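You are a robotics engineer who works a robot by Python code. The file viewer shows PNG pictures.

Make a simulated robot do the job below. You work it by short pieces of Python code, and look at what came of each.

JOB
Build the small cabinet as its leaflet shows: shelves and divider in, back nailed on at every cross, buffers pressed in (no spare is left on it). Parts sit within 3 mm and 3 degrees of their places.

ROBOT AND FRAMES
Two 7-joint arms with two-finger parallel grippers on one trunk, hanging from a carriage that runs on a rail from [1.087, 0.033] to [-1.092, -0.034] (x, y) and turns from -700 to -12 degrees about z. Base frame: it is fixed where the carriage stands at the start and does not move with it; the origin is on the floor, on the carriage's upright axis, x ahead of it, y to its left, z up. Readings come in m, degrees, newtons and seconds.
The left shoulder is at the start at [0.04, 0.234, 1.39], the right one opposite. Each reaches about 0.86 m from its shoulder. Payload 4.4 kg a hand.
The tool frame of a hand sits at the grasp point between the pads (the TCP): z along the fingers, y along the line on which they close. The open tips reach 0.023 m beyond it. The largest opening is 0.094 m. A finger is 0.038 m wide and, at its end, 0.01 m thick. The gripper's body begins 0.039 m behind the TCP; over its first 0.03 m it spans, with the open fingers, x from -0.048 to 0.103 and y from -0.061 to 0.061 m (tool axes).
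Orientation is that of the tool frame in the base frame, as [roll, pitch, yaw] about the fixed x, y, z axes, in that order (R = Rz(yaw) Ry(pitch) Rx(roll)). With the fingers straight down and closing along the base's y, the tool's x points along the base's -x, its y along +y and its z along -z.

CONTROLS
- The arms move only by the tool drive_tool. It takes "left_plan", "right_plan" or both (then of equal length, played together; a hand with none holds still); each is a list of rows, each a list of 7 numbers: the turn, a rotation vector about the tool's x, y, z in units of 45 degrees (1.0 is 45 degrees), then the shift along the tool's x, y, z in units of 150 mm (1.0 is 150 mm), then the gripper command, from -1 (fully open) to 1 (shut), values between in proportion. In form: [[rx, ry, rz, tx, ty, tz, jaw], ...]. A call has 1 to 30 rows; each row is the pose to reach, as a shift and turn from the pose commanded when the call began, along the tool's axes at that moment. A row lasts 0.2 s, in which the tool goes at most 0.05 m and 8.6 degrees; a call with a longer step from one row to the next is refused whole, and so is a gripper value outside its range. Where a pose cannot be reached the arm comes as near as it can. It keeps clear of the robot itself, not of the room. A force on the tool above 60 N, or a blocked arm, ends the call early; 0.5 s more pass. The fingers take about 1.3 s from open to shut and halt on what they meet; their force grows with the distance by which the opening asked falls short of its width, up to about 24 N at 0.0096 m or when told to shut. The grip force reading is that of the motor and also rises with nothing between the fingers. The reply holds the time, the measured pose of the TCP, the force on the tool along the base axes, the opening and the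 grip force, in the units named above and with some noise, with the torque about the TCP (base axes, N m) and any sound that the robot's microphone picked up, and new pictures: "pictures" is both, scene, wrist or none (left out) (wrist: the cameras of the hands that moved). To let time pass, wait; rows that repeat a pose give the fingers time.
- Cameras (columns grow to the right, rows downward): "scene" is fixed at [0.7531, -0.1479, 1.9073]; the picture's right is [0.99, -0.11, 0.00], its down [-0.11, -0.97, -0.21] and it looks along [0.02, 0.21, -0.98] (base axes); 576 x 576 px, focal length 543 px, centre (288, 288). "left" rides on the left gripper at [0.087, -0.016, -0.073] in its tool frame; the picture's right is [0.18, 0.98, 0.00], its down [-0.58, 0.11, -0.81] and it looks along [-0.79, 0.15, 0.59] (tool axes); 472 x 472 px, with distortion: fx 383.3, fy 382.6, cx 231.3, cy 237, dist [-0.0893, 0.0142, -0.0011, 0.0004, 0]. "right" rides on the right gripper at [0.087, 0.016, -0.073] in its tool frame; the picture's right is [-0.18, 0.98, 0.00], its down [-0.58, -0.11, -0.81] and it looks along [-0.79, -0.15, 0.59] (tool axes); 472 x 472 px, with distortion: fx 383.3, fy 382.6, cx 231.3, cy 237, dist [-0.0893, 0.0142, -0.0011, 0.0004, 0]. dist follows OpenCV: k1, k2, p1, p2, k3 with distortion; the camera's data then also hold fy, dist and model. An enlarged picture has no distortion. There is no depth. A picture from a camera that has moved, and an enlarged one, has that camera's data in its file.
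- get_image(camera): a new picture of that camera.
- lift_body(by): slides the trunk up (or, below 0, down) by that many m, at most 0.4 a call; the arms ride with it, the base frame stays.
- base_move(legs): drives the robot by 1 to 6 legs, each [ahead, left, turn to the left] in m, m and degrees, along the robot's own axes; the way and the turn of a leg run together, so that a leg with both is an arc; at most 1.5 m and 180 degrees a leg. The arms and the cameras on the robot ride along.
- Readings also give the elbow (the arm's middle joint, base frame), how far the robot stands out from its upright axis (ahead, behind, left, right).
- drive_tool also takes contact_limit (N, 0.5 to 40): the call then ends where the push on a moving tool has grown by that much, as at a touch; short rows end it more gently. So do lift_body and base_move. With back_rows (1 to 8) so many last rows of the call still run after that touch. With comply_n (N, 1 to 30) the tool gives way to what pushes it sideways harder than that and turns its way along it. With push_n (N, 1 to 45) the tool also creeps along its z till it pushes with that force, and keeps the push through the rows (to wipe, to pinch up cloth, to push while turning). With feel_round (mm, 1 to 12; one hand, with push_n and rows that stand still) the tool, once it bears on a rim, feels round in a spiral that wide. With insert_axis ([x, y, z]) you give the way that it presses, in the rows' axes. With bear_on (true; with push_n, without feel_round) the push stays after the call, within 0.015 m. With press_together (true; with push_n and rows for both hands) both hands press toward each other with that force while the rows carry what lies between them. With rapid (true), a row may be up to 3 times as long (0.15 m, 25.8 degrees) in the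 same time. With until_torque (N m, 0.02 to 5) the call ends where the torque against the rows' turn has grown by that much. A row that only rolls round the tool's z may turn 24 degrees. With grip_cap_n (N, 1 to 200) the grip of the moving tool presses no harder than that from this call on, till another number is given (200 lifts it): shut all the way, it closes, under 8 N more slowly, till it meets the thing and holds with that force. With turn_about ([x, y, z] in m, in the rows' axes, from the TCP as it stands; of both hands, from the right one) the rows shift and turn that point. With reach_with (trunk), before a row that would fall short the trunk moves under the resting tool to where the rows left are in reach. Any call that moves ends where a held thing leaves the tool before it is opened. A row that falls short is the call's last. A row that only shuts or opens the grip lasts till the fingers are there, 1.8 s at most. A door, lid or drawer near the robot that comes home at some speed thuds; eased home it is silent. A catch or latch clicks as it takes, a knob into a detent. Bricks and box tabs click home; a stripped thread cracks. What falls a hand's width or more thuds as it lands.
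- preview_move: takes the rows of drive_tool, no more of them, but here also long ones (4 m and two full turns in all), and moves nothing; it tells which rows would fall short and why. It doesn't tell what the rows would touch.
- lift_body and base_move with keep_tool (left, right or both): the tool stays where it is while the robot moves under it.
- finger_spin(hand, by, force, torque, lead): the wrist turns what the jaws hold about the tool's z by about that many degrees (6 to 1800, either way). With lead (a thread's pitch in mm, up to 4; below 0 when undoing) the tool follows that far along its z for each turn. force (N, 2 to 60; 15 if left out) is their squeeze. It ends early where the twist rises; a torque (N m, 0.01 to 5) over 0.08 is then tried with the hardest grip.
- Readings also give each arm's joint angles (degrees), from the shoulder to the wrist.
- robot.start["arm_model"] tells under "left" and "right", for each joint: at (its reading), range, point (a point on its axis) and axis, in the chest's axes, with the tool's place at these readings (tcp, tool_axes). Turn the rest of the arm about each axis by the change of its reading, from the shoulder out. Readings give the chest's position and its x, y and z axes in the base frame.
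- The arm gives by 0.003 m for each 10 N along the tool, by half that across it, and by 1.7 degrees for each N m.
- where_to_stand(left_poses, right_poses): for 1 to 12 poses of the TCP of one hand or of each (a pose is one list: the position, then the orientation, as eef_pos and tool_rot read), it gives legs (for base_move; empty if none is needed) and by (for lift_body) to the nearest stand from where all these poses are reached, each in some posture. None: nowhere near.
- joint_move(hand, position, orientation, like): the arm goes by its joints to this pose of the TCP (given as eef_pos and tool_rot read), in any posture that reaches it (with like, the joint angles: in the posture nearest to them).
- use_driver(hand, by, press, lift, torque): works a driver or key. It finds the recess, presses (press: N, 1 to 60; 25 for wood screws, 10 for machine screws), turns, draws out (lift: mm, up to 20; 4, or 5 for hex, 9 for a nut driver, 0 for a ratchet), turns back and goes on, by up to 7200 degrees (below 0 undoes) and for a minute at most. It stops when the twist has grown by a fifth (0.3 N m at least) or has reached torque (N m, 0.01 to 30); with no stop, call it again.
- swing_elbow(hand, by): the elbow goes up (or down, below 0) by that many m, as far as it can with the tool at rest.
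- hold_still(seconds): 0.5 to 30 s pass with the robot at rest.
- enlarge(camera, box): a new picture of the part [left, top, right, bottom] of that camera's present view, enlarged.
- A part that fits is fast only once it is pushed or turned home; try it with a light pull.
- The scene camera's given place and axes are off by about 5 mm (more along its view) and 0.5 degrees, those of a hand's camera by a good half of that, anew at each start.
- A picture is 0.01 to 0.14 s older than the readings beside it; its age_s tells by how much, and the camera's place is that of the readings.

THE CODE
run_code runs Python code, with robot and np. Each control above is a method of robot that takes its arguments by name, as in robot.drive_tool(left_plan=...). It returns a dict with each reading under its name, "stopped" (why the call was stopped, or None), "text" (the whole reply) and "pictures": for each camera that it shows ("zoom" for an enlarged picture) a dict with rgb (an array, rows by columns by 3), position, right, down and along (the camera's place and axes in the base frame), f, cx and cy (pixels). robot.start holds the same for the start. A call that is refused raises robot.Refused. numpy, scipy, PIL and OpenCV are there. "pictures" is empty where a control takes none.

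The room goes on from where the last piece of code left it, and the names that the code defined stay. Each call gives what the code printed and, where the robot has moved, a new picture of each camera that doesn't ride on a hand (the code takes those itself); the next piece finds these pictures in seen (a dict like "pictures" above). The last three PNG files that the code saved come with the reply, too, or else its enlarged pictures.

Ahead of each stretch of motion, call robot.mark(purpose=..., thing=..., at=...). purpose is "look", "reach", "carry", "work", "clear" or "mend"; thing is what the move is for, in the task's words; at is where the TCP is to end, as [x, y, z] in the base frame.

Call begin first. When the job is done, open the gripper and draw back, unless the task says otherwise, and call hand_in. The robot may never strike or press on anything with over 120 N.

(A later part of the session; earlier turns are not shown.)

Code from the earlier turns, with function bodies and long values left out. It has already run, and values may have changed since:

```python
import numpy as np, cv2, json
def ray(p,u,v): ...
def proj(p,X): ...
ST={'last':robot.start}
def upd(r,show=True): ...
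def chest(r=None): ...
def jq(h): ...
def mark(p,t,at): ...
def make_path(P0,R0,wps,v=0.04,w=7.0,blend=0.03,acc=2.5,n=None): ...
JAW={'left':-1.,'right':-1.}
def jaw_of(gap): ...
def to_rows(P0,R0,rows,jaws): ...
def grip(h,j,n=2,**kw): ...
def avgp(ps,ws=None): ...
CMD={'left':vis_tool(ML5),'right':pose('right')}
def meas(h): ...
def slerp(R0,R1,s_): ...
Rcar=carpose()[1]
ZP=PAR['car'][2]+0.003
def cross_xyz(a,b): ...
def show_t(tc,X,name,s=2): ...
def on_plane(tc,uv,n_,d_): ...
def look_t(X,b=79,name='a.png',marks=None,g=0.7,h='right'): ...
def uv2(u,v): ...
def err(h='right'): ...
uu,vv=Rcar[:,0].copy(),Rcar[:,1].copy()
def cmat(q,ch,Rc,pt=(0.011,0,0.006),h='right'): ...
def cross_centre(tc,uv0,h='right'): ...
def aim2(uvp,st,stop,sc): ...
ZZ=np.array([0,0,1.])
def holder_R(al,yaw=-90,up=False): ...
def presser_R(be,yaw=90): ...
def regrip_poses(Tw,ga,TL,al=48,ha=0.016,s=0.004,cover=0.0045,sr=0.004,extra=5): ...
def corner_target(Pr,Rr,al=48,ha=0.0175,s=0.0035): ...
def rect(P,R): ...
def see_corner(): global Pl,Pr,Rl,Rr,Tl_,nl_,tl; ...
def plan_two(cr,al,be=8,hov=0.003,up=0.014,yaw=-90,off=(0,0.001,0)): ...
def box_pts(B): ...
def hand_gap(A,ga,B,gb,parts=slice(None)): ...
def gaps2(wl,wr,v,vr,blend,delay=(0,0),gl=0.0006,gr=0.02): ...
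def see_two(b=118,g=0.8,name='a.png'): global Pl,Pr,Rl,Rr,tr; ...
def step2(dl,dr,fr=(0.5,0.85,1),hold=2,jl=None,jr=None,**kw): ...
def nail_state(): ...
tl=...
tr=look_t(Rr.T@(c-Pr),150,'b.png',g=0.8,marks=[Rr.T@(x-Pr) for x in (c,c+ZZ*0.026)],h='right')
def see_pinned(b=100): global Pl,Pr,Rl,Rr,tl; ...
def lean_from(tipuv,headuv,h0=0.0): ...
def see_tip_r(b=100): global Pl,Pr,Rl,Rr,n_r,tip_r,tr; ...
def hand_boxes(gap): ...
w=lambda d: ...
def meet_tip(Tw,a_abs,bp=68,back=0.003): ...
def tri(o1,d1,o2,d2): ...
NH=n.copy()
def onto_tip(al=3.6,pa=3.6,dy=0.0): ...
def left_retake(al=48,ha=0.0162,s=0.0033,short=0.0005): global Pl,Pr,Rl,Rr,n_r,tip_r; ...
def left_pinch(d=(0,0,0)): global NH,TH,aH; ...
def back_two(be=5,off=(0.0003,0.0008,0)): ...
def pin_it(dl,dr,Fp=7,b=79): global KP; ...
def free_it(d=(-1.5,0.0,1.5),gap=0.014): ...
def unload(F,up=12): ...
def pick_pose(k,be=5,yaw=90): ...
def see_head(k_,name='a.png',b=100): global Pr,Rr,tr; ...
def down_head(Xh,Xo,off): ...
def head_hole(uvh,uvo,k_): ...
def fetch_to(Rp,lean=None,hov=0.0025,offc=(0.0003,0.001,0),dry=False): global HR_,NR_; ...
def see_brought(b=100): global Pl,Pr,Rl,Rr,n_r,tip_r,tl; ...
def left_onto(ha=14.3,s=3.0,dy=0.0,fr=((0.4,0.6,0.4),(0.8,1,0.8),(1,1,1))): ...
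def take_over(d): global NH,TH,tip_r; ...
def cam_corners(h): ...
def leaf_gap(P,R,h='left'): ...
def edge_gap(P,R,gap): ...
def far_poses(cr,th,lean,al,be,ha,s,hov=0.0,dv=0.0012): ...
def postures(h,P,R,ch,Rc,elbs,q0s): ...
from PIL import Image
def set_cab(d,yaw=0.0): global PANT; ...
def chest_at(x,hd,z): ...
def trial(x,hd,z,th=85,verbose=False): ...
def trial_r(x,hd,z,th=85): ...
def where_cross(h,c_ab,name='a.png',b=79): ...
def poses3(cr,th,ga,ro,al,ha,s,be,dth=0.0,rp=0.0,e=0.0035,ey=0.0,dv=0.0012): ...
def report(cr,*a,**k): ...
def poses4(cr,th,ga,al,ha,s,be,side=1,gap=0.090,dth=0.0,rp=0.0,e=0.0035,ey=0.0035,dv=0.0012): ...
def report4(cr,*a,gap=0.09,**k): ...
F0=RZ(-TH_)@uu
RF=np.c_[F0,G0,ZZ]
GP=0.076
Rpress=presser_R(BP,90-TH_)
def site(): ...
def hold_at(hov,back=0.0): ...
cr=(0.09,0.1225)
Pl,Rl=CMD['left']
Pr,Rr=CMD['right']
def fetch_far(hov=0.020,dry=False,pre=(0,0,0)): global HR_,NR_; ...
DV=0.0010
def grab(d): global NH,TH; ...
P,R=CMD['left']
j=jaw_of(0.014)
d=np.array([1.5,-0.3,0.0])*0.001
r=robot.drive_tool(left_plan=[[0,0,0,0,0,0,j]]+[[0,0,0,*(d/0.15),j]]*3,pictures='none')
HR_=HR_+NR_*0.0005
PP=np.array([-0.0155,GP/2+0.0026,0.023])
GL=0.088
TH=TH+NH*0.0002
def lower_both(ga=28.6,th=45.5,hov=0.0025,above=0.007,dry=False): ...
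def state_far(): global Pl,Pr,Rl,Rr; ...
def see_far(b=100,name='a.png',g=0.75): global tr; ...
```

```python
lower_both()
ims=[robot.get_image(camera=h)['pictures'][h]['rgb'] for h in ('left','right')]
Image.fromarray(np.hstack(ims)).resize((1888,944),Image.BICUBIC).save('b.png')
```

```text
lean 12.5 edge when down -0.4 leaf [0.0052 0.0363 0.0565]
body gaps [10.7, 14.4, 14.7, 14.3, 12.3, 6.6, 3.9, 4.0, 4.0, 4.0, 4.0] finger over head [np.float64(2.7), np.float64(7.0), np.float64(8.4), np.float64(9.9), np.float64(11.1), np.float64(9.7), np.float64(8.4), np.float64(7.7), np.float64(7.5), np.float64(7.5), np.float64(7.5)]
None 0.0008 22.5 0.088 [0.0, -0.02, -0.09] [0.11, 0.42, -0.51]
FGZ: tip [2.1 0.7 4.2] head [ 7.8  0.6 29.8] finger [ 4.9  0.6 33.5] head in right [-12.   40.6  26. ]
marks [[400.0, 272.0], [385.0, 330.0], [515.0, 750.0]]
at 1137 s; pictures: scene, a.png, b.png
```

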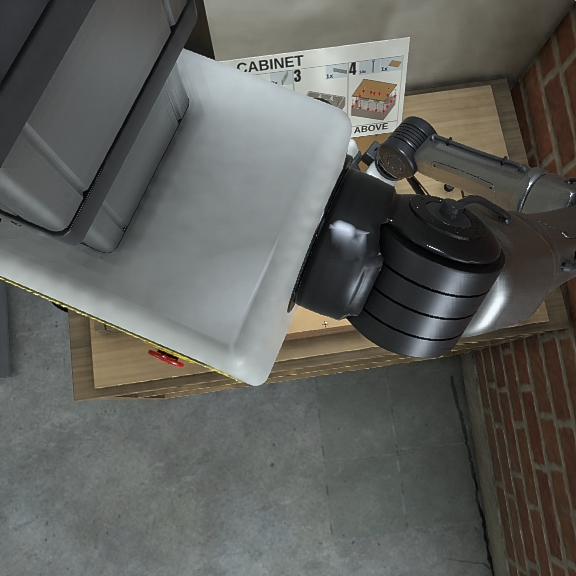

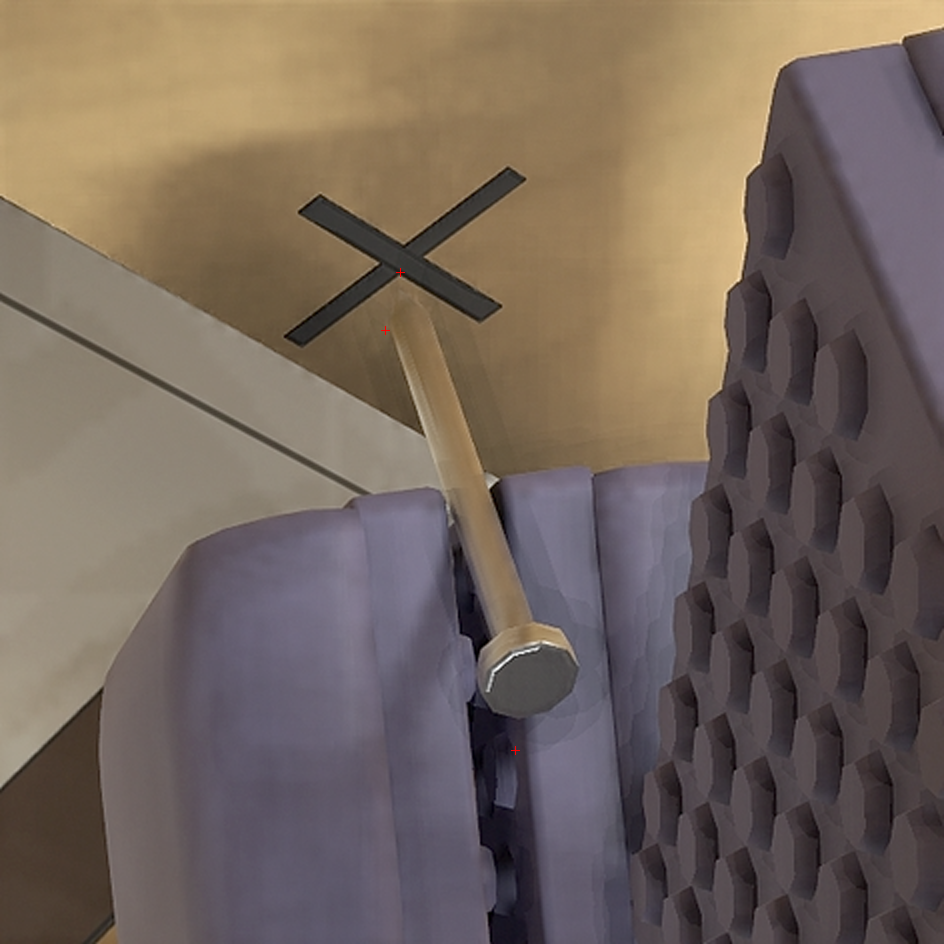

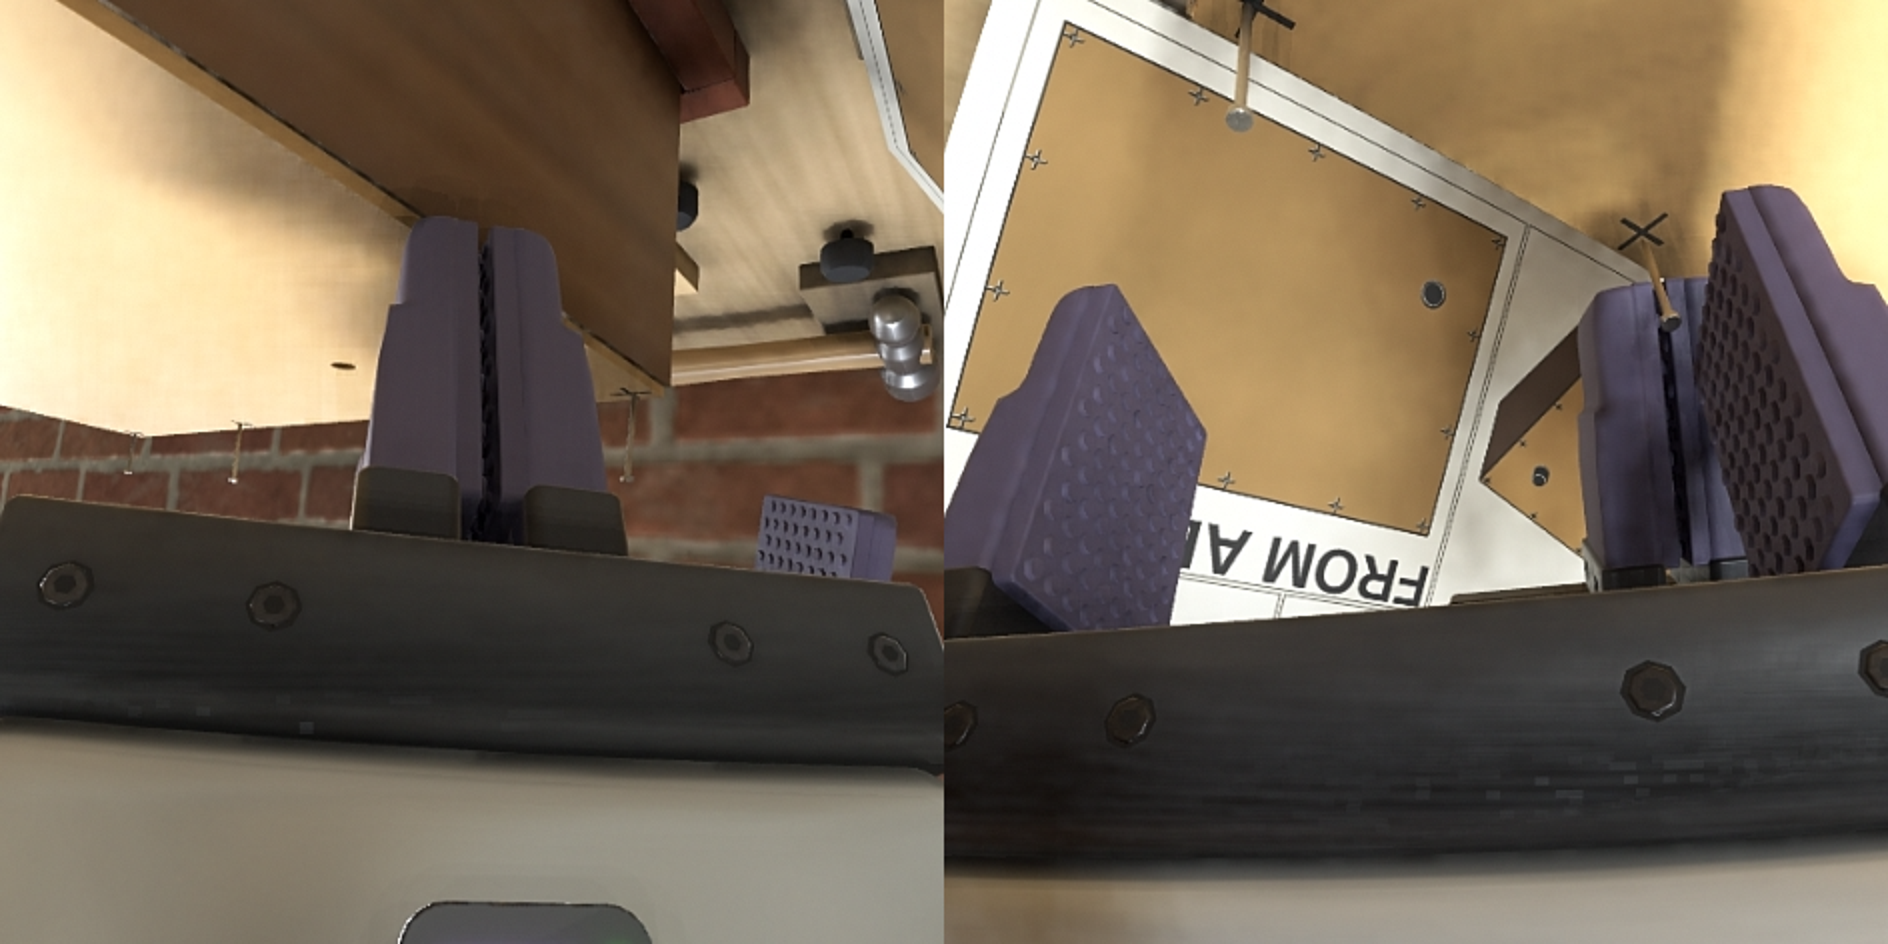

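```python
c,T,Hd=state_far()
ap=[Rr.T@(Pl+Rl@np.array([-0.019,y,z])-Pr) for y,z in ((0.0009,0.023),(-0.0009,0.023),(0.0045,0.023),(0.0045,0.013))]
print((proj(tr,ap)*2+.5).round(0).tolist())
from scipy.optimize import least_squares
def fit_nail(uvt,uvh,uva=None,dz_prior=0.0):
    """offset of the left hand as the right camera sees it, then the nail in the left hand"""
    def px(X): return proj(tr,[Rr.T@(X-Pr)])[0]*2+.5
    A=Pl+Rl@np.array([-0.019,0,0.023]); out=[]
    for dz in (0,-1,-2):
        s=least_squares(lambda p:px(A+RF@np.array([p[0],p[1],dz])*0.001)-uva,[0,0]); D=RF@np.array([*s.x,dz])*0.001
        def nail(p):
            n=np.array([np.sin(p[1]),0,np.cos(p[1])]); f=np.array([-n[2],0,n[0]]); t=np.array([-0.019,p[2]*0.001,0.023])+n*HAm-f*p[0]*0.001; return t,n
        def res(p):
            t,n=nail(p); return np.r_[px(Pl+D+Rl@t)-uvt,px(Pl+D+Rl@(t-n*0.0262))-uvh]
        s2=least_squares(res,[2,0.7,0]); t,n=nail(s2.x); print('dz',dz,'hand off F,G',s.x.round(1),'s',s2.x[0].round(2),'al',np.degrees(s2.x[1]).round(1),'y',s2.x[2].round(1),'res',s2.fun.round(0),'head in right',(Rr.T@(Pl+D+Rl@(t-n*0.0262)-Pr)*1000).round(1))
HAm=0.015; fit_nail(np.array([402,278.]),np.array([531,682.]),np.array([469,484.]))
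uv,sc=cross_centre(tr,uv2(404,257)); print((RF.T@(Pr+Rr@on_plane(tr,uv2(404,257),Rr[2],ZP-Pr[2])-cross_xyz(*cr))*1000).round(1))
t3=look_t(Rr.T@(Hd*0.4+T*0.6-Pr),60,'a.png',g=0.7,marks=ap)
print([ (RF.T@(x[0]-Pl)*1000).round(1) for x in meas('left')],[ (RF.T@(x[0]-Pr)*1000).round(1) for x in meas('right')])
```

```text
FGZ: tip [2.1 0.7 4.2] head [ 7.8  0.6 29.8] finger [ 4.9  0.6 33.5] head in right [-12.   40.6  26. ]
[[438.0, 500.0], [486.0, 494.0], [344.0, 514.0], [369.0, 769.0]]
dz 0 hand off F,G [ 0.8 -0.2] s 0.64 al 42.8 y -0.2 res [-4. -0.  3.  0.] head in right [-8.5 41.  25.9]
dz -1 hand off F,G [-0.5 -0.5] s 0.67 al 42.4 y -0.2 res [-3. -0.  2.  0.] head in right [-9.7 41.3 27.2]
dz -2 hand off F,G [-1.8 -0.8] s 0.69 al 41.9 y -0.2 res [-2. -0.  1.  0.] head in right [-10.9  41.6  28.4]
[ 0.9 -0.1 -0. ]
[array([-0.3, -0.1,  0. ]), array([0.2, 0.1, 1. ]), array([ 0.2, -0.1, -1.1])] [array([-0.3, -0.5,  0.4]), array([0.6, 0.3, 0.4]), array([-0.2,  0.2, -0.8])]
at 1137 s; pictures: a.png
```

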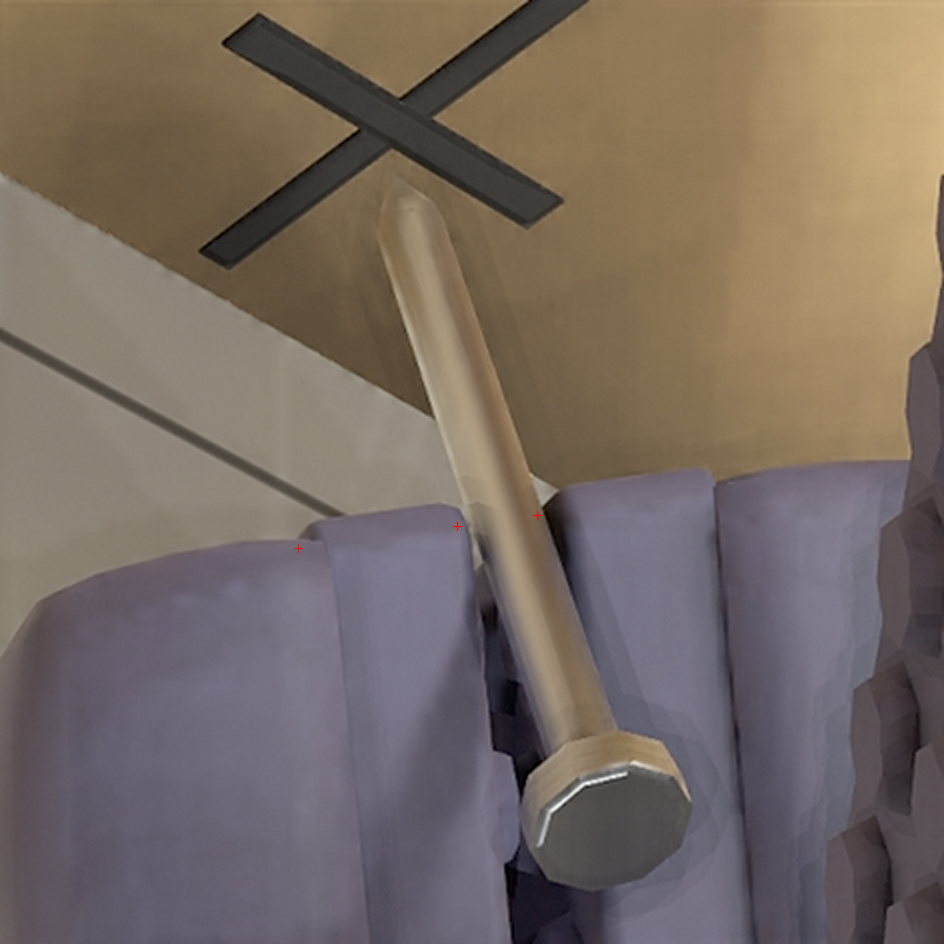

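```python
def set_held(ha,s,al):
    global TH,NH
    a=np.radians(al); NH=np.array([np.sin(a),0,np.cos(a)]); TH=np.array([-0.019,0,0.023])+NH*ha*0.001-np.array([-NH[2],0,NH[0]])*s*0.001
set_held(15.0,0.7,42.4); PP=np.array([-0.014,GP/2+0.0026,0.023])
M_=Rcar.T@RF
def stepF(dl,dr,**kw):
    cv=lambda d: None if d is None else np.array(d,float)@M_.T
    import io,contextlib
    with contextlib.redirect_stdout(io.StringIO()): F=step2(cv(dl),cv(dr),**kw)
    F={h:M_.T@F[h] for h in F}; r=ST['last']
    print('FL',F['left'].round(1),'FR',F['right'].round(1),'gaps',r['left_finger_gap'],r['right_finger_gap'],'grip',r['left_grasp_force'],r['stopped'] or '',[l for l in r['text'].split('\n') if 'sound' in l.lower()]); return F
c,T,Hd=state_far(); d=RF.T@(c-T)*1000
print(d.round(1),'edge',round(edge_gap(Pl+c-T+vv*(0.0013-DV),Rl,0.002)*1000,1),'leaf',np.round(leaf_gap(Pl+c-T,Rl),4))
mark('carry','nail',Pl+c-T)
F=stepF([(d[0]*0.6,d[1],-0.8),(d[0],d[1],-2.2),(d[0],d[1],-3.6),(d[0],d[1],d[2]-0.8)],[(0,-0.4,-0.8),(0,-0.8,-2),(0,-1.0,-3.2),(0,-1.0,-3.8)],hold=3)
see_far(79)
```

```text
FGZ: tip [4.1 0.7 3.8] head [10.3  0.6 29.3] finger [ 6.4  0.6 33.2] head in right [-9.4 40.6 26.1]
[-4.1 -0.7 -3.8] edge 0.8 leaf [0.0047 0.0357 0.0563]
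FL [-0.2 -0.3  2.5] FR [-0.1 -0.  -0. ] gaps 0.0008 0.088 grip 22.8  []
FGZ: tip [-1.4 -1.4 -0.5] head [ 4.7 -1.5 25. ] finger [ 5.2 -1.1 30. ] head in right [-13.5  41.   28. ]
marks [[369.0, 240.0], [382.0, 270.0], [545.0, 782.0]]
at 1139 s; pictures: scene, a.png
```

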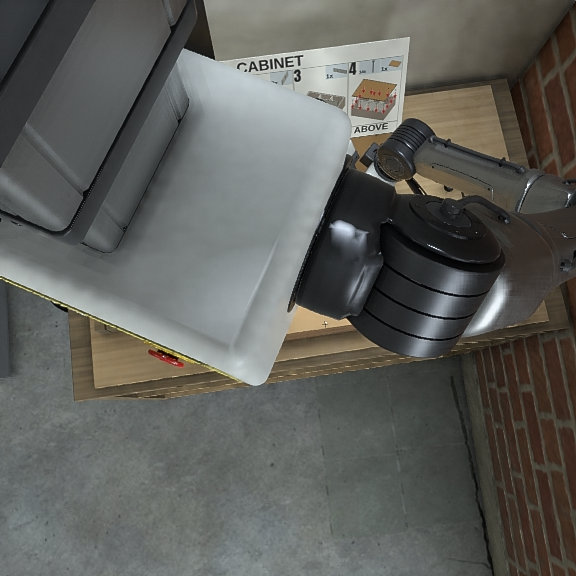

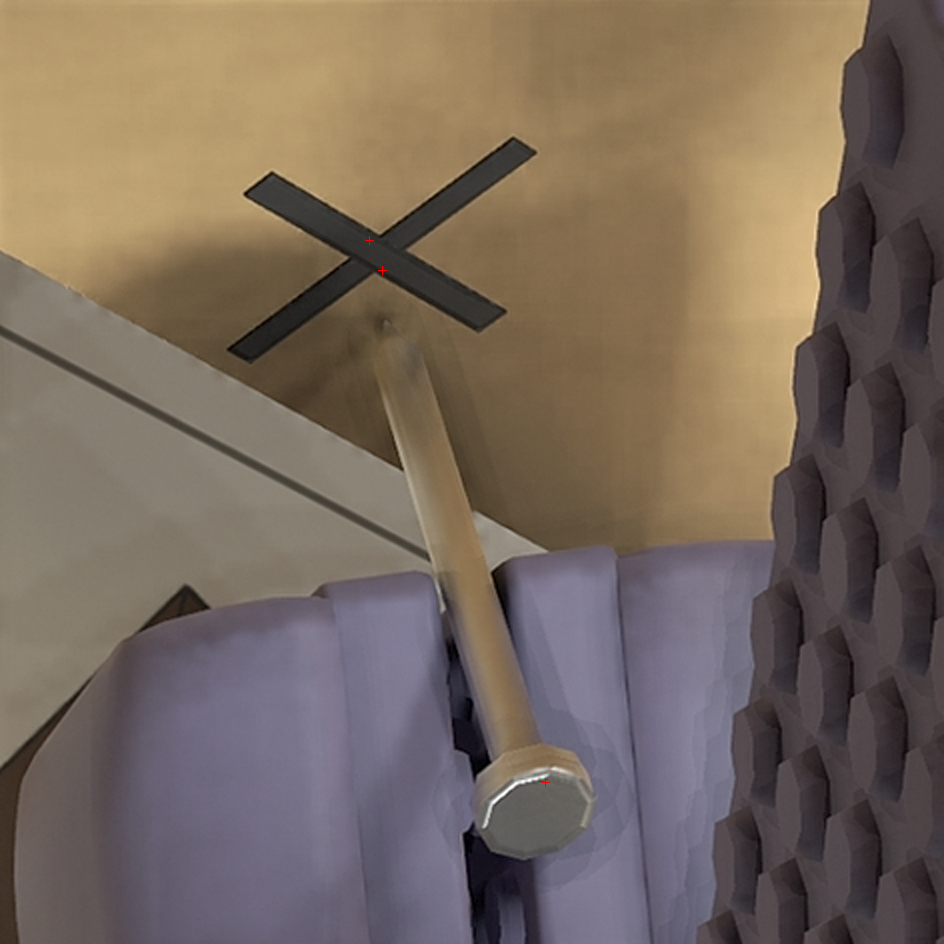

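```python
def seen_nail(uvc,uvt,uvh,depth=0.0):
    """cross, point on the back and head centre in the right camera's last enlargement"""
    Cw=Pr+Rr@on_plane(tr,uv2(*uvc),Rr[2],ZP-Pr[2]); Tw=Pr+Rr@on_plane(tr,uv2(*uvt),Rr[2],ZP-Pr[2])
    o,d=ray(tr,*uv2(*uvh)); o=Pr+Rr@o; d=Rr@d; d/=np.linalg.norm(d); L=0.0262-depth; b_=(Tw-o)@d; t=b_-np.sqrt(max(0,L*L-np.linalg.norm(o+d*b_-Tw)**2)); Hw=o+d*t
    e=RF.T@(Hw-Tw); print('point - cross FG',(RF.T@(Tw-Cw)*1000).round(1)[:2],'uv',(Rcar.T@(Tw-Cw)*1000).round(1)[:2],'lean F,G',np.degrees(np.arctan2(e[:2],e[2])).round(1),'head in right',(Rr.T@(Hw-Pr)*1000).round(1),'cross - model',(RF.T@(Cw-cross_xyz(*cr))*1000).round(1)); return Cw,Tw,Hw
Cw,Tw,Hw=seen_nail((382,252),(385,322),(535,814),0.0003)
d=RF.T@(Cw+vv*0.0006-Tw)*1000; print(d.round(1))
mark('carry','nail',CMD['left'][0]+RF@d*0.001)
F=stepF([(0,0,2.4),(d[0]*0.7,d[1],2.8),(d[0],d[1],2.4),(d[0],d[1],1.2),(d[0],d[1],0.2)],[(0,0,1.5),(d[0]*0.7,d[1],1.5),(d[0],d[1],1.2),(d[0],d[1],0.6),(d[0],d[1],0)],hold=3)
see_far(79)
```

```text
point - cross FG [-3.6 -0.4] uv [-2.8  2.2] lean F,G [15.   0.4] head in right [-15.1  40.9  28.3] cross - model [-0.7 -0.5 -0. ]
[3.2 0.9 0. ]
FL [ 0.1 -0.1  1.5] FR [0.2 0.1 0. ] gaps 0.0008 0.088 grip 23.6  []
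FGZ: tip [2.9 0.5 0.1] head [ 9.1  0.3 25.5] finger [ 9.2  0.3 28.8] head in right [-13.5  40.6  26.2]
marks [[385.0, 272.0], [355.0, 235.0], [520.0, 755.0]]
at 1141 s; pictures: scene, a.png
```

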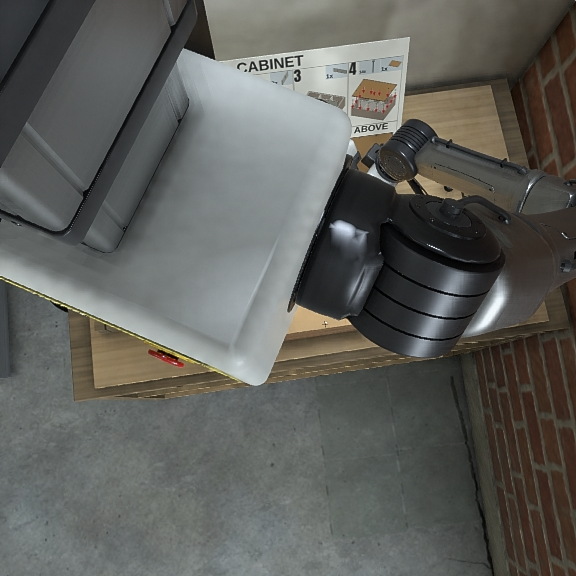

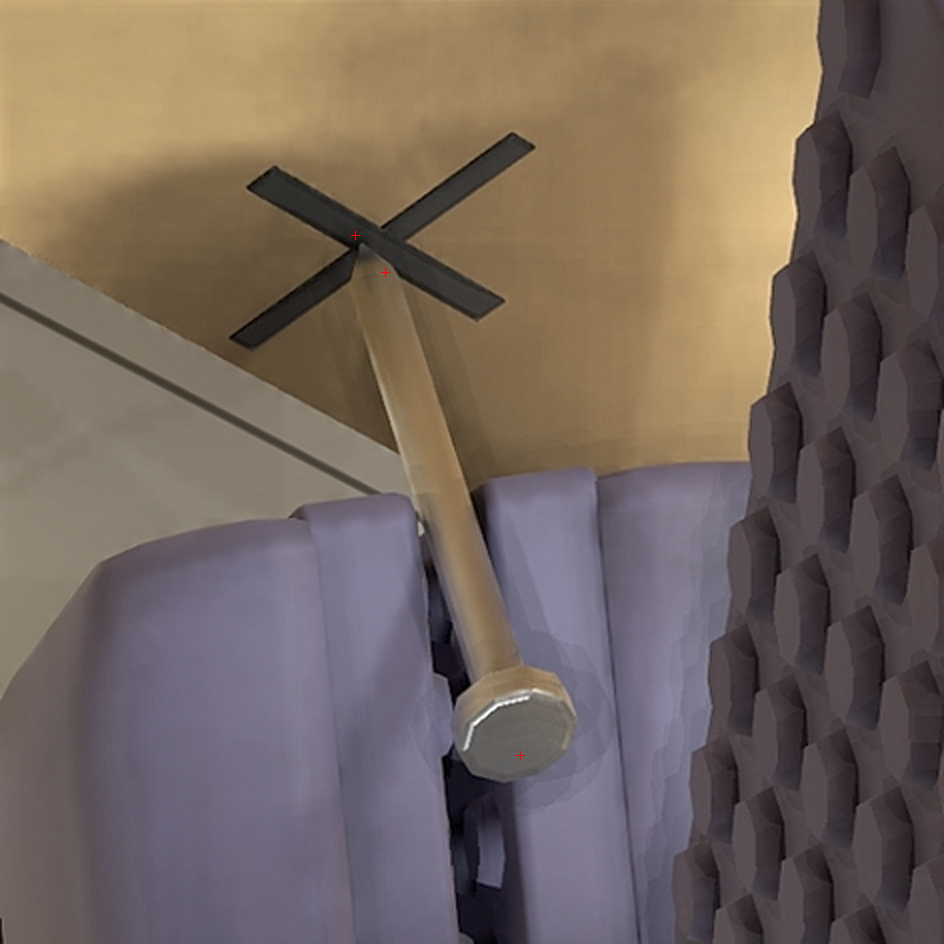

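```python
Cw,Tw,Hw=seen_nail((380,240),(362,246),(516,736),0.0003)
Hr=Rr.T@(Hw-Pr); d=RF.T@(Rr@(Hr-PP))*1000; print('finger to head',d.round(1))
Cr=RF.T@cmat(jq('right'),*chest(),pt=PP)@RF; print(Cr.round(2))
mark('work','nail',CMD['right'][0]+RF@d*0.001)
j=jaw_of(GP)
r=robot.drive_tool(right_plan=[[0,0,0,0,0,0,j]],pictures='none'); upd(r,False); JAW['right']=j; print(r['right_finger_gap'],r['right_contact_force'])
see_far(79,'b.png')
F=stepF(None,[(d[0],d[1],d[2]*0.4),(d[0],d[1],d[2]*0.85),(d[0]-0.1,d[1],d[2]-0.8),(d[0]-0.3,d[1]-0.2,d[2]-2.0),(d[0]-0.5,d[1]-0.3,d[2]-2.8)],hold=3)
see_far(79)
```

```text
point - cross FG [-0.2  0.6] uv [0.3 0.5] lean F,G [15.8  0.4] head in right [-13.2  40.6  26.7] cross - model [ 1.7  0.3 -0. ]
finger to head [ 0.   0.  -3.8]
[[ 1.   -0.   -0.2 ]
 [-0.    0.89  0.07]
 [-0.2   0.07  0.46]]
0.076 [0.4, -0.8, -0.2]
FGZ: tip [2.9 0.4 0. ] head [ 9.1  0.3 25.5] finger [ 9.1  0.6 28.4] head in right [-13.4  40.9  25.8]
marks [[383.0, 277.0], [356.0, 239.0], [522.0, 760.0]]
FL [-0.7 -0.7  1.9] FR [1.8 1.  4.8] gaps 0.0008 0.0756 grip 22.9  []
FGZ: tip [ 2.6  0.4 -0.2] head [ 8.8  0.2 25.3] finger [ 7.8  0.2 25.1] head in right [-13.1  40.6  22.6]
marks [[389.0, 259.0], [360.0, 223.0], [535.0, 761.0]]
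at 1143 s; pictures: scene, b.png, a.png
```

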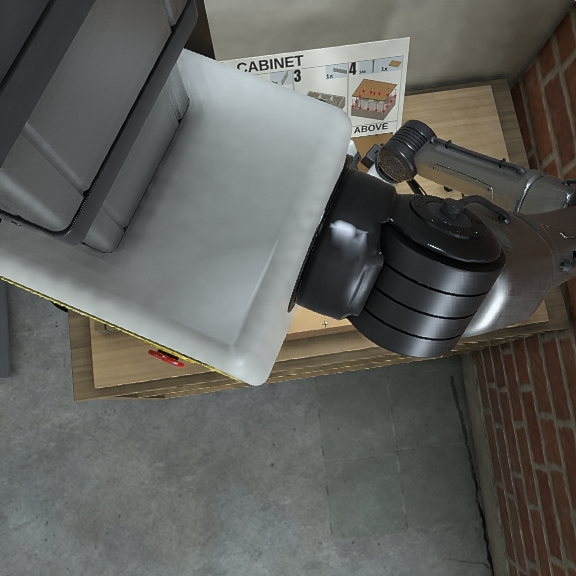

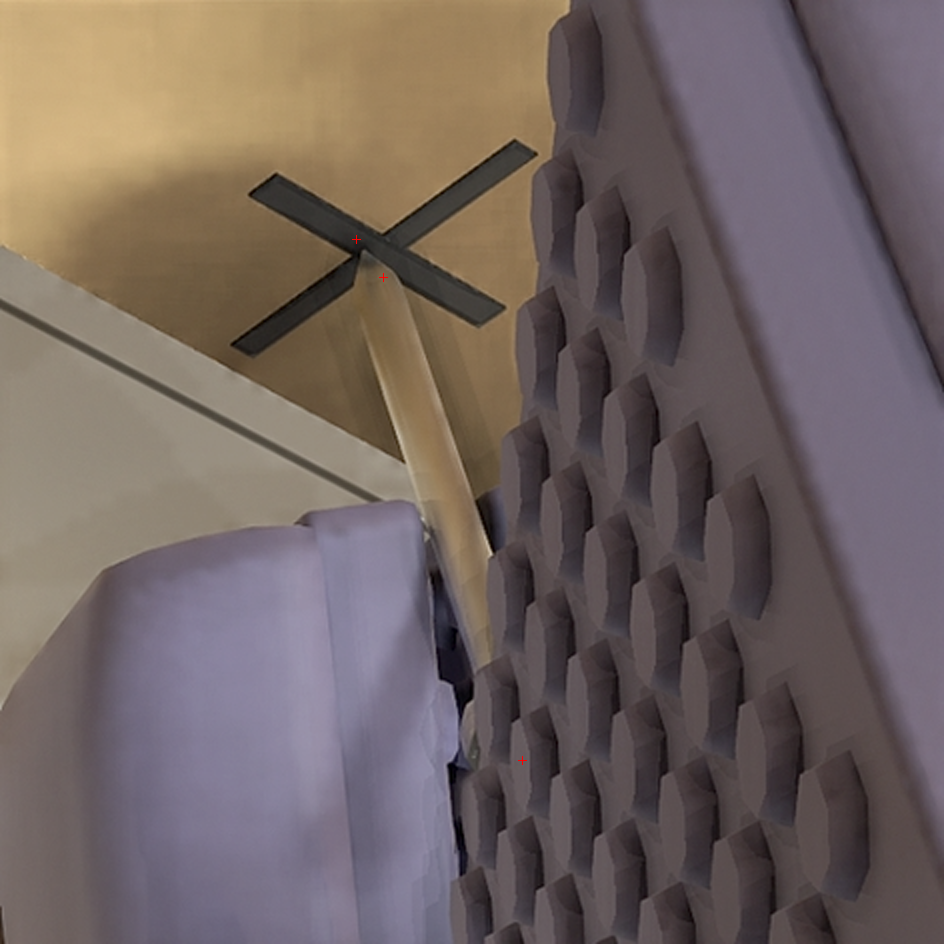

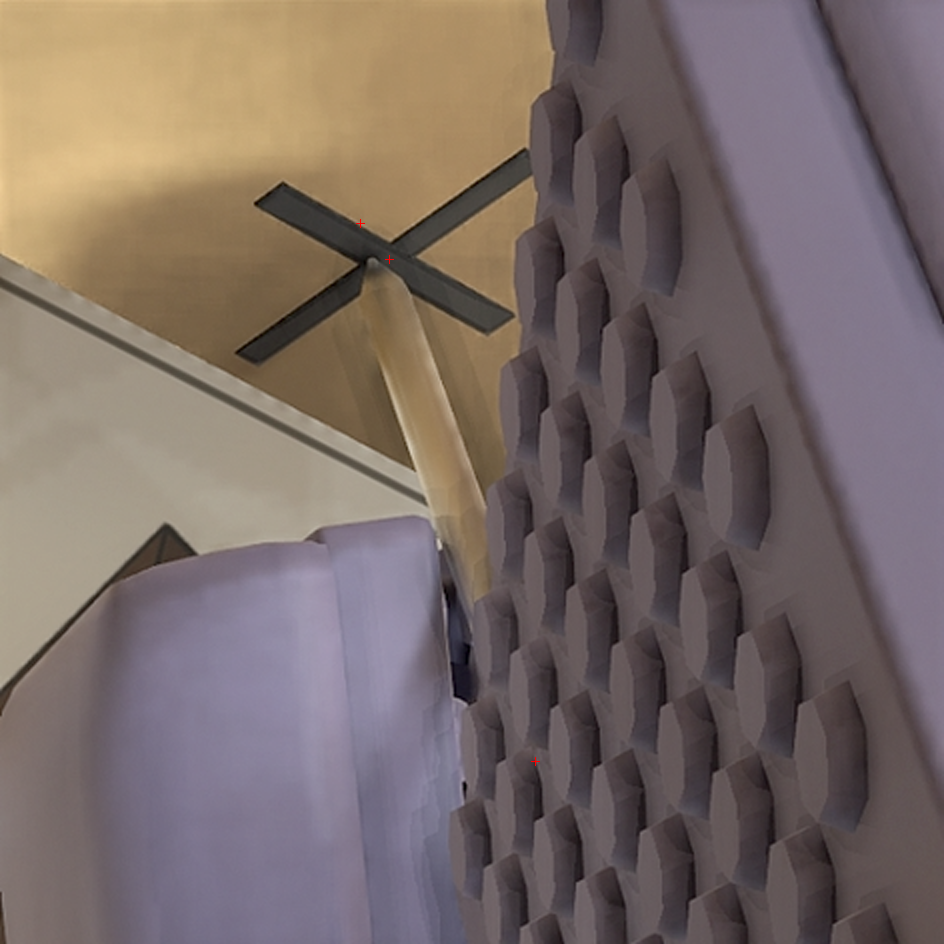

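```python
HP=np.array([-0.0131,0.0406,0.023])
def lean_far(uvt=None,depth=0.0003,b=79,name='a.png'):
    """lean of the pinned nail from the cross as the right camera sees it; the head stays at HP under the finger"""
    global tr,Pr,Rr
    Pr,Rr=avgp(list(meas('right'))); H=Pr+Rr@HP; Xt=Rr.T@(np.r_[H[:2]-F0[:2]*0.002,ZP]-Pr); tr=look_t(Xt+Rr.T@[0,0,0.006],b,None,g=0.75,h='right')
    t0=dict(tr); t0['rgb']=tr['rgb0']; uv,sc=cross_centre(t0,proj(tr,Xt)[0]); out=None; h=0.0262-depth
    for _ in range(3):
        X=on_plane(tr,uv,Rr[2],Rr[2]@HP-h); e=RF.T@(Rr@(HP-X))-TOFF; h=np.sqrt((0.0262-depth)**2-e[0]**2-e[1]**2)
    show_t(tr,[X,HP],name); print('cross px',(uv*2+.5).round(0),round(sc,2),'head - point FG',(e[:2]*1000).round(1),'lean',np.degrees(np.arctan2(e[:2],h)).round(1),'head z',((H[2]-ZP)*1000).round(1)); return e
TOFF=np.array([-0.0002,0.0006,0]); e=lean_far(name='b.png')
mark('work','nail',CMD['right'][0]-F0*0.0035)
F=stepF([(-0.5,0,0.2),(-1.2,-0.1,0.5),(-1.9,-0.2,0.8)],[(-0.7,0.3,-0.6),(-2.0,0.5,-0.8),(-3.2,0.6,-0.7)],hold=3)
e=lean_far(); state_far()
```

```text
cross px [416. 470.] 0.75 head - point FG [8.1 0.1] lean [18.3  0.3] head z 24.9
FL [-1.7 -1.2  0.8] FR [3.5 0.5 9.6] gaps 0.0008 0.0756 grip 22.4  []
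cross px [470. 410.] 0.72 head - point FG [5.9 1.5] lean [13.2  3.4] head z 24.9
FGZ: tip [ 0.4  0.8 -0.2] head [ 6.6  0.7 25.3] finger [ 6.2  1.5 25.1] head in right [-13.6  41.5  22.8]
at 1144 s; pictures: scene, b.png, a.png
```

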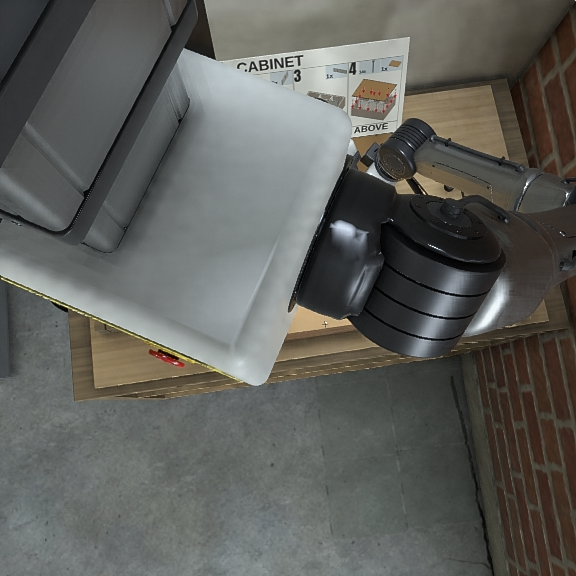

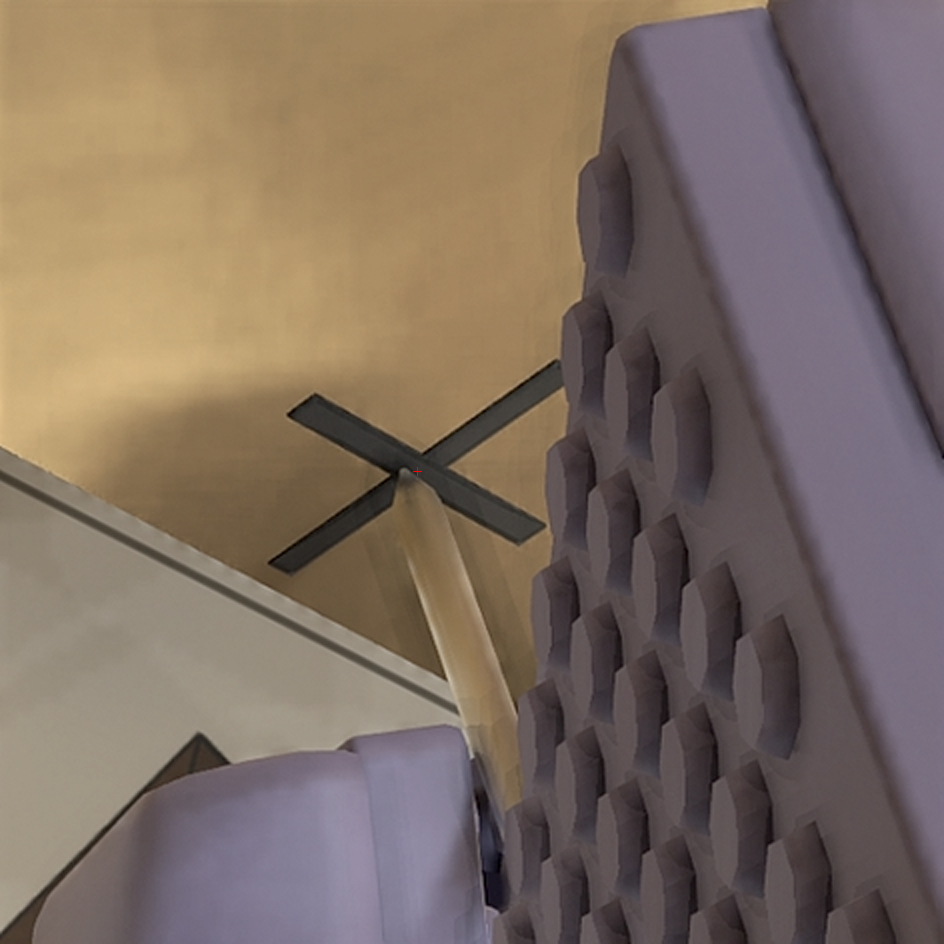

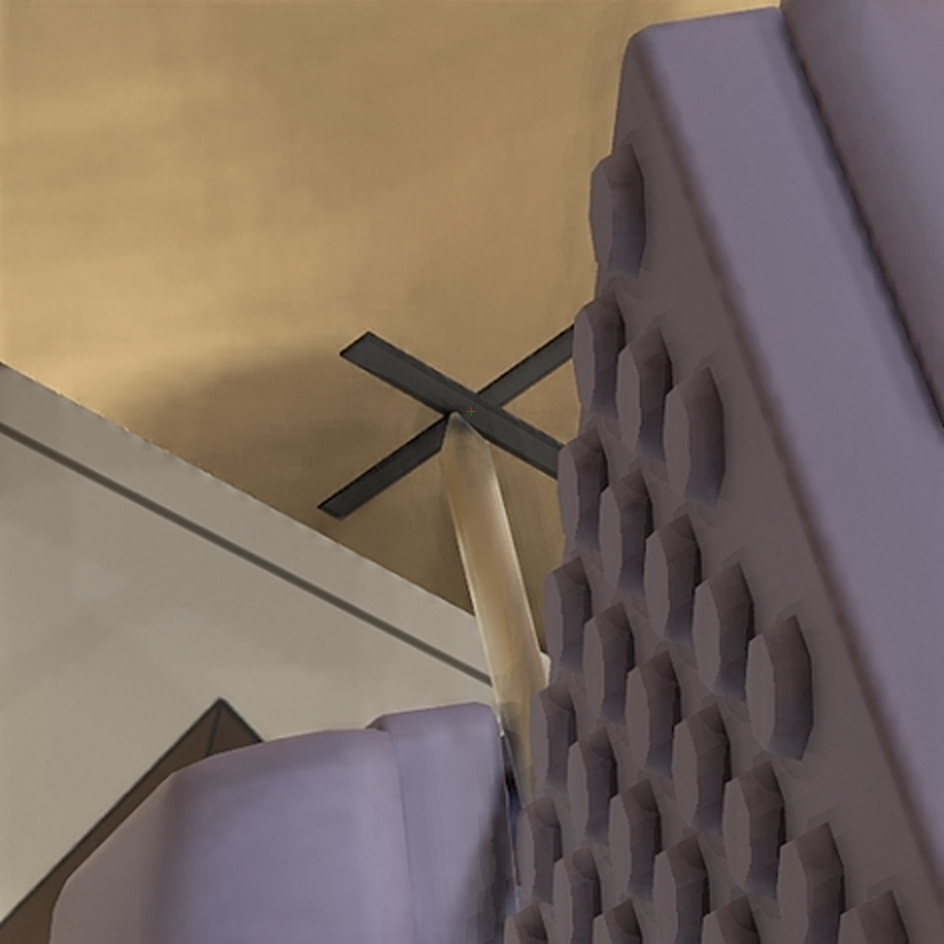

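```python
def lean_left(b=100,name='b.png'):
    global Pl,Rl,tl
    Pl,Rl=avgp(list(meas('left'))); c=site(); mk=[Rl.T@(x-Pl) for x in (c,c+ZZ*0.0262,c+ZZ*0.019)]
    tl=look_t((mk[0]+mk[1])/2,b,name,g=0.6,marks=mk,h='left'); print('left marks',(proj(tl,mk)*2+.5).round(0).tolist())
back=np.array([-12,-3,12.])
A=(CMD['left'][0]+RF@back*0.001,CMD['left'][1]); B=(avgp(list(meas('right')))[0]+RF@np.array([-5,-1.5,-7])*0.001,Rpress)
print('gap at the end',round(hand_gap(A,0.014,B,GP)*1000,1),np.round(leaf_gap(*A),4))
def free_far(dr,back=back):
    j=jaw_of(0.009); mark('clear','nail',CMD['left'][0]+RF@back*0.001)
    r=robot.drive_tool(left_plan=[[0,0,0,0,0,0,j]],pictures='none'); upd(r,False); JAW['left']=j; print('opened',r['left_finger_gap'],(RF.T@np.array(r['right_contact_force'])).round(1))
    dr=np.array(dr,float); F=stepF([back*0.35,back*0.75,back],[dr*0.1,dr*0.6,dr],hold=3,jl=jaw_of(0.016)); return F
F=free_far((-1.2,-1.0,0.0))
TOFF=np.array([0.0011,0.0006,0]); e=lean_far(); lean_left()
```

```text
gap at the end 6.3 [0.0026 0.0338 0.054 ]
opened 0.0093 [1.6 0.  9.1]
FL [-0.3  0.1  0.1] FR [1.4 0.  9.9] gaps 0.0159 0.076 grip 0.1  []
cross px [438. 366.] 0.81 head - point FG [2.8 0.4] lean [6.3 0.9] head z 25.0
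left marks [[502.0, 197.0], [451.0, 765.0], [465.0, 606.0]]
at 1147 s; pictures: scene, a.png, b.png
```

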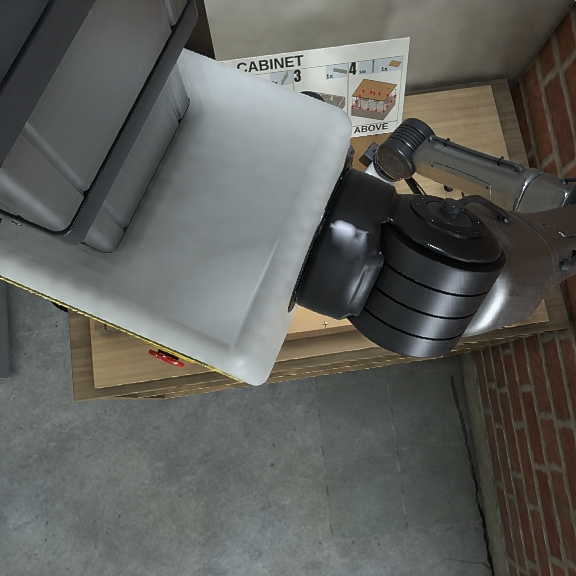

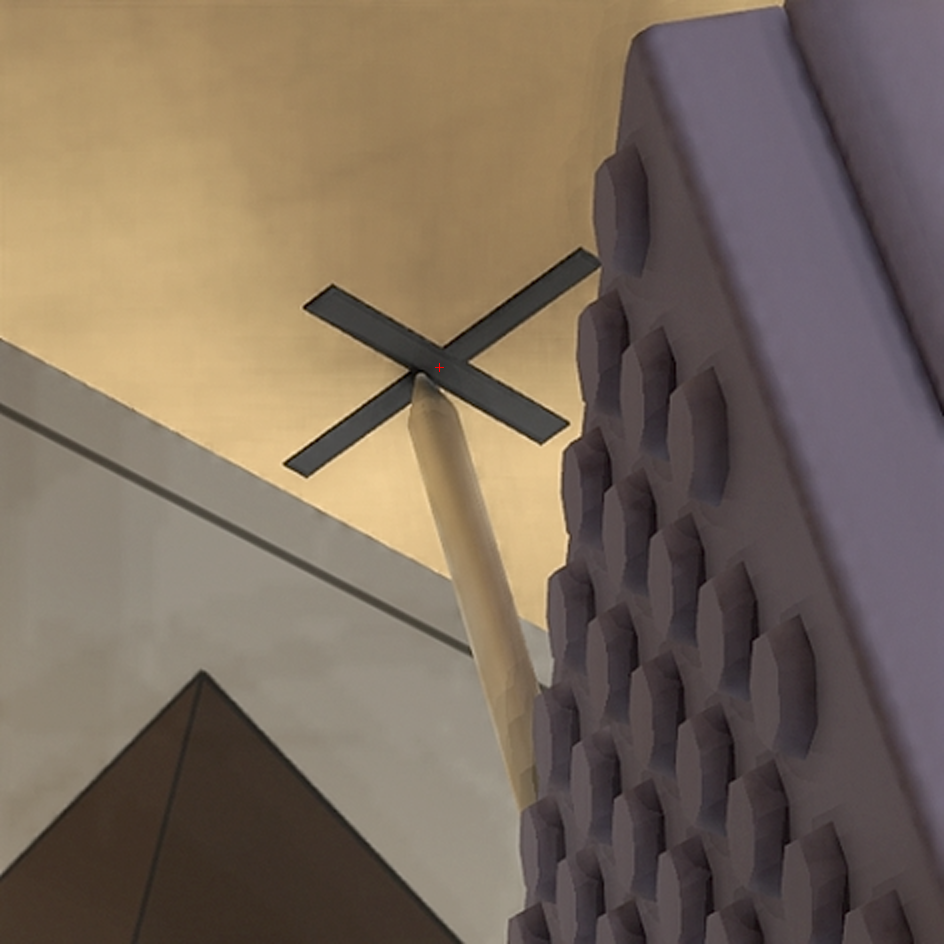

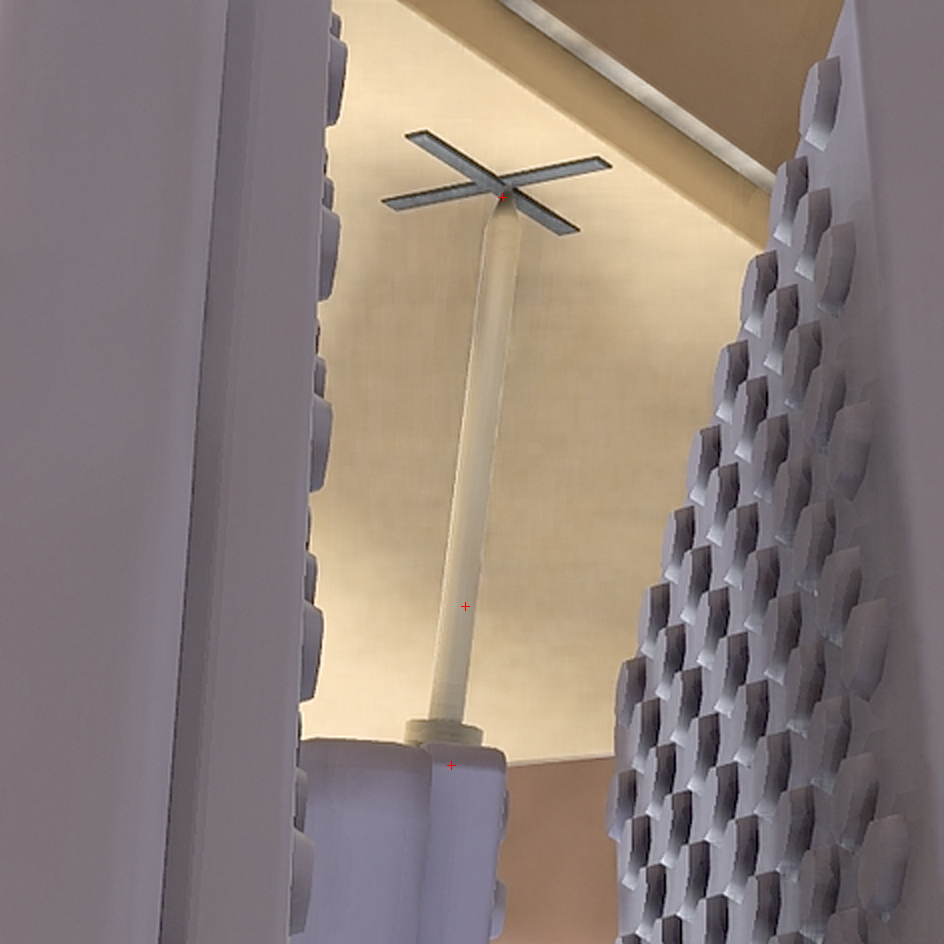

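```python
mark('work','nail',CMD['right'][0]+[0,0,-0.008])
F=stepF(None,(-0.8,-0.5,-3.3),fr=(0.4,0.8,1),hold=3); e=lean_far(); lean_left()
```

```text
FL [ 0.  -0.2  0.1] FR [ 1.8  0.1 16.5] gaps 0.0159 0.076 grip 0.0  []
cross px [428. 360.] 0.78 head - point FG [2.1 0.2] lean [4.6 0.4] head z 25.3
left marks [[504.0, 203.0], [453.0, 775.0], [467.0, 615.0]]
at 1148 s; pictures: scene, a.png, b.png
```

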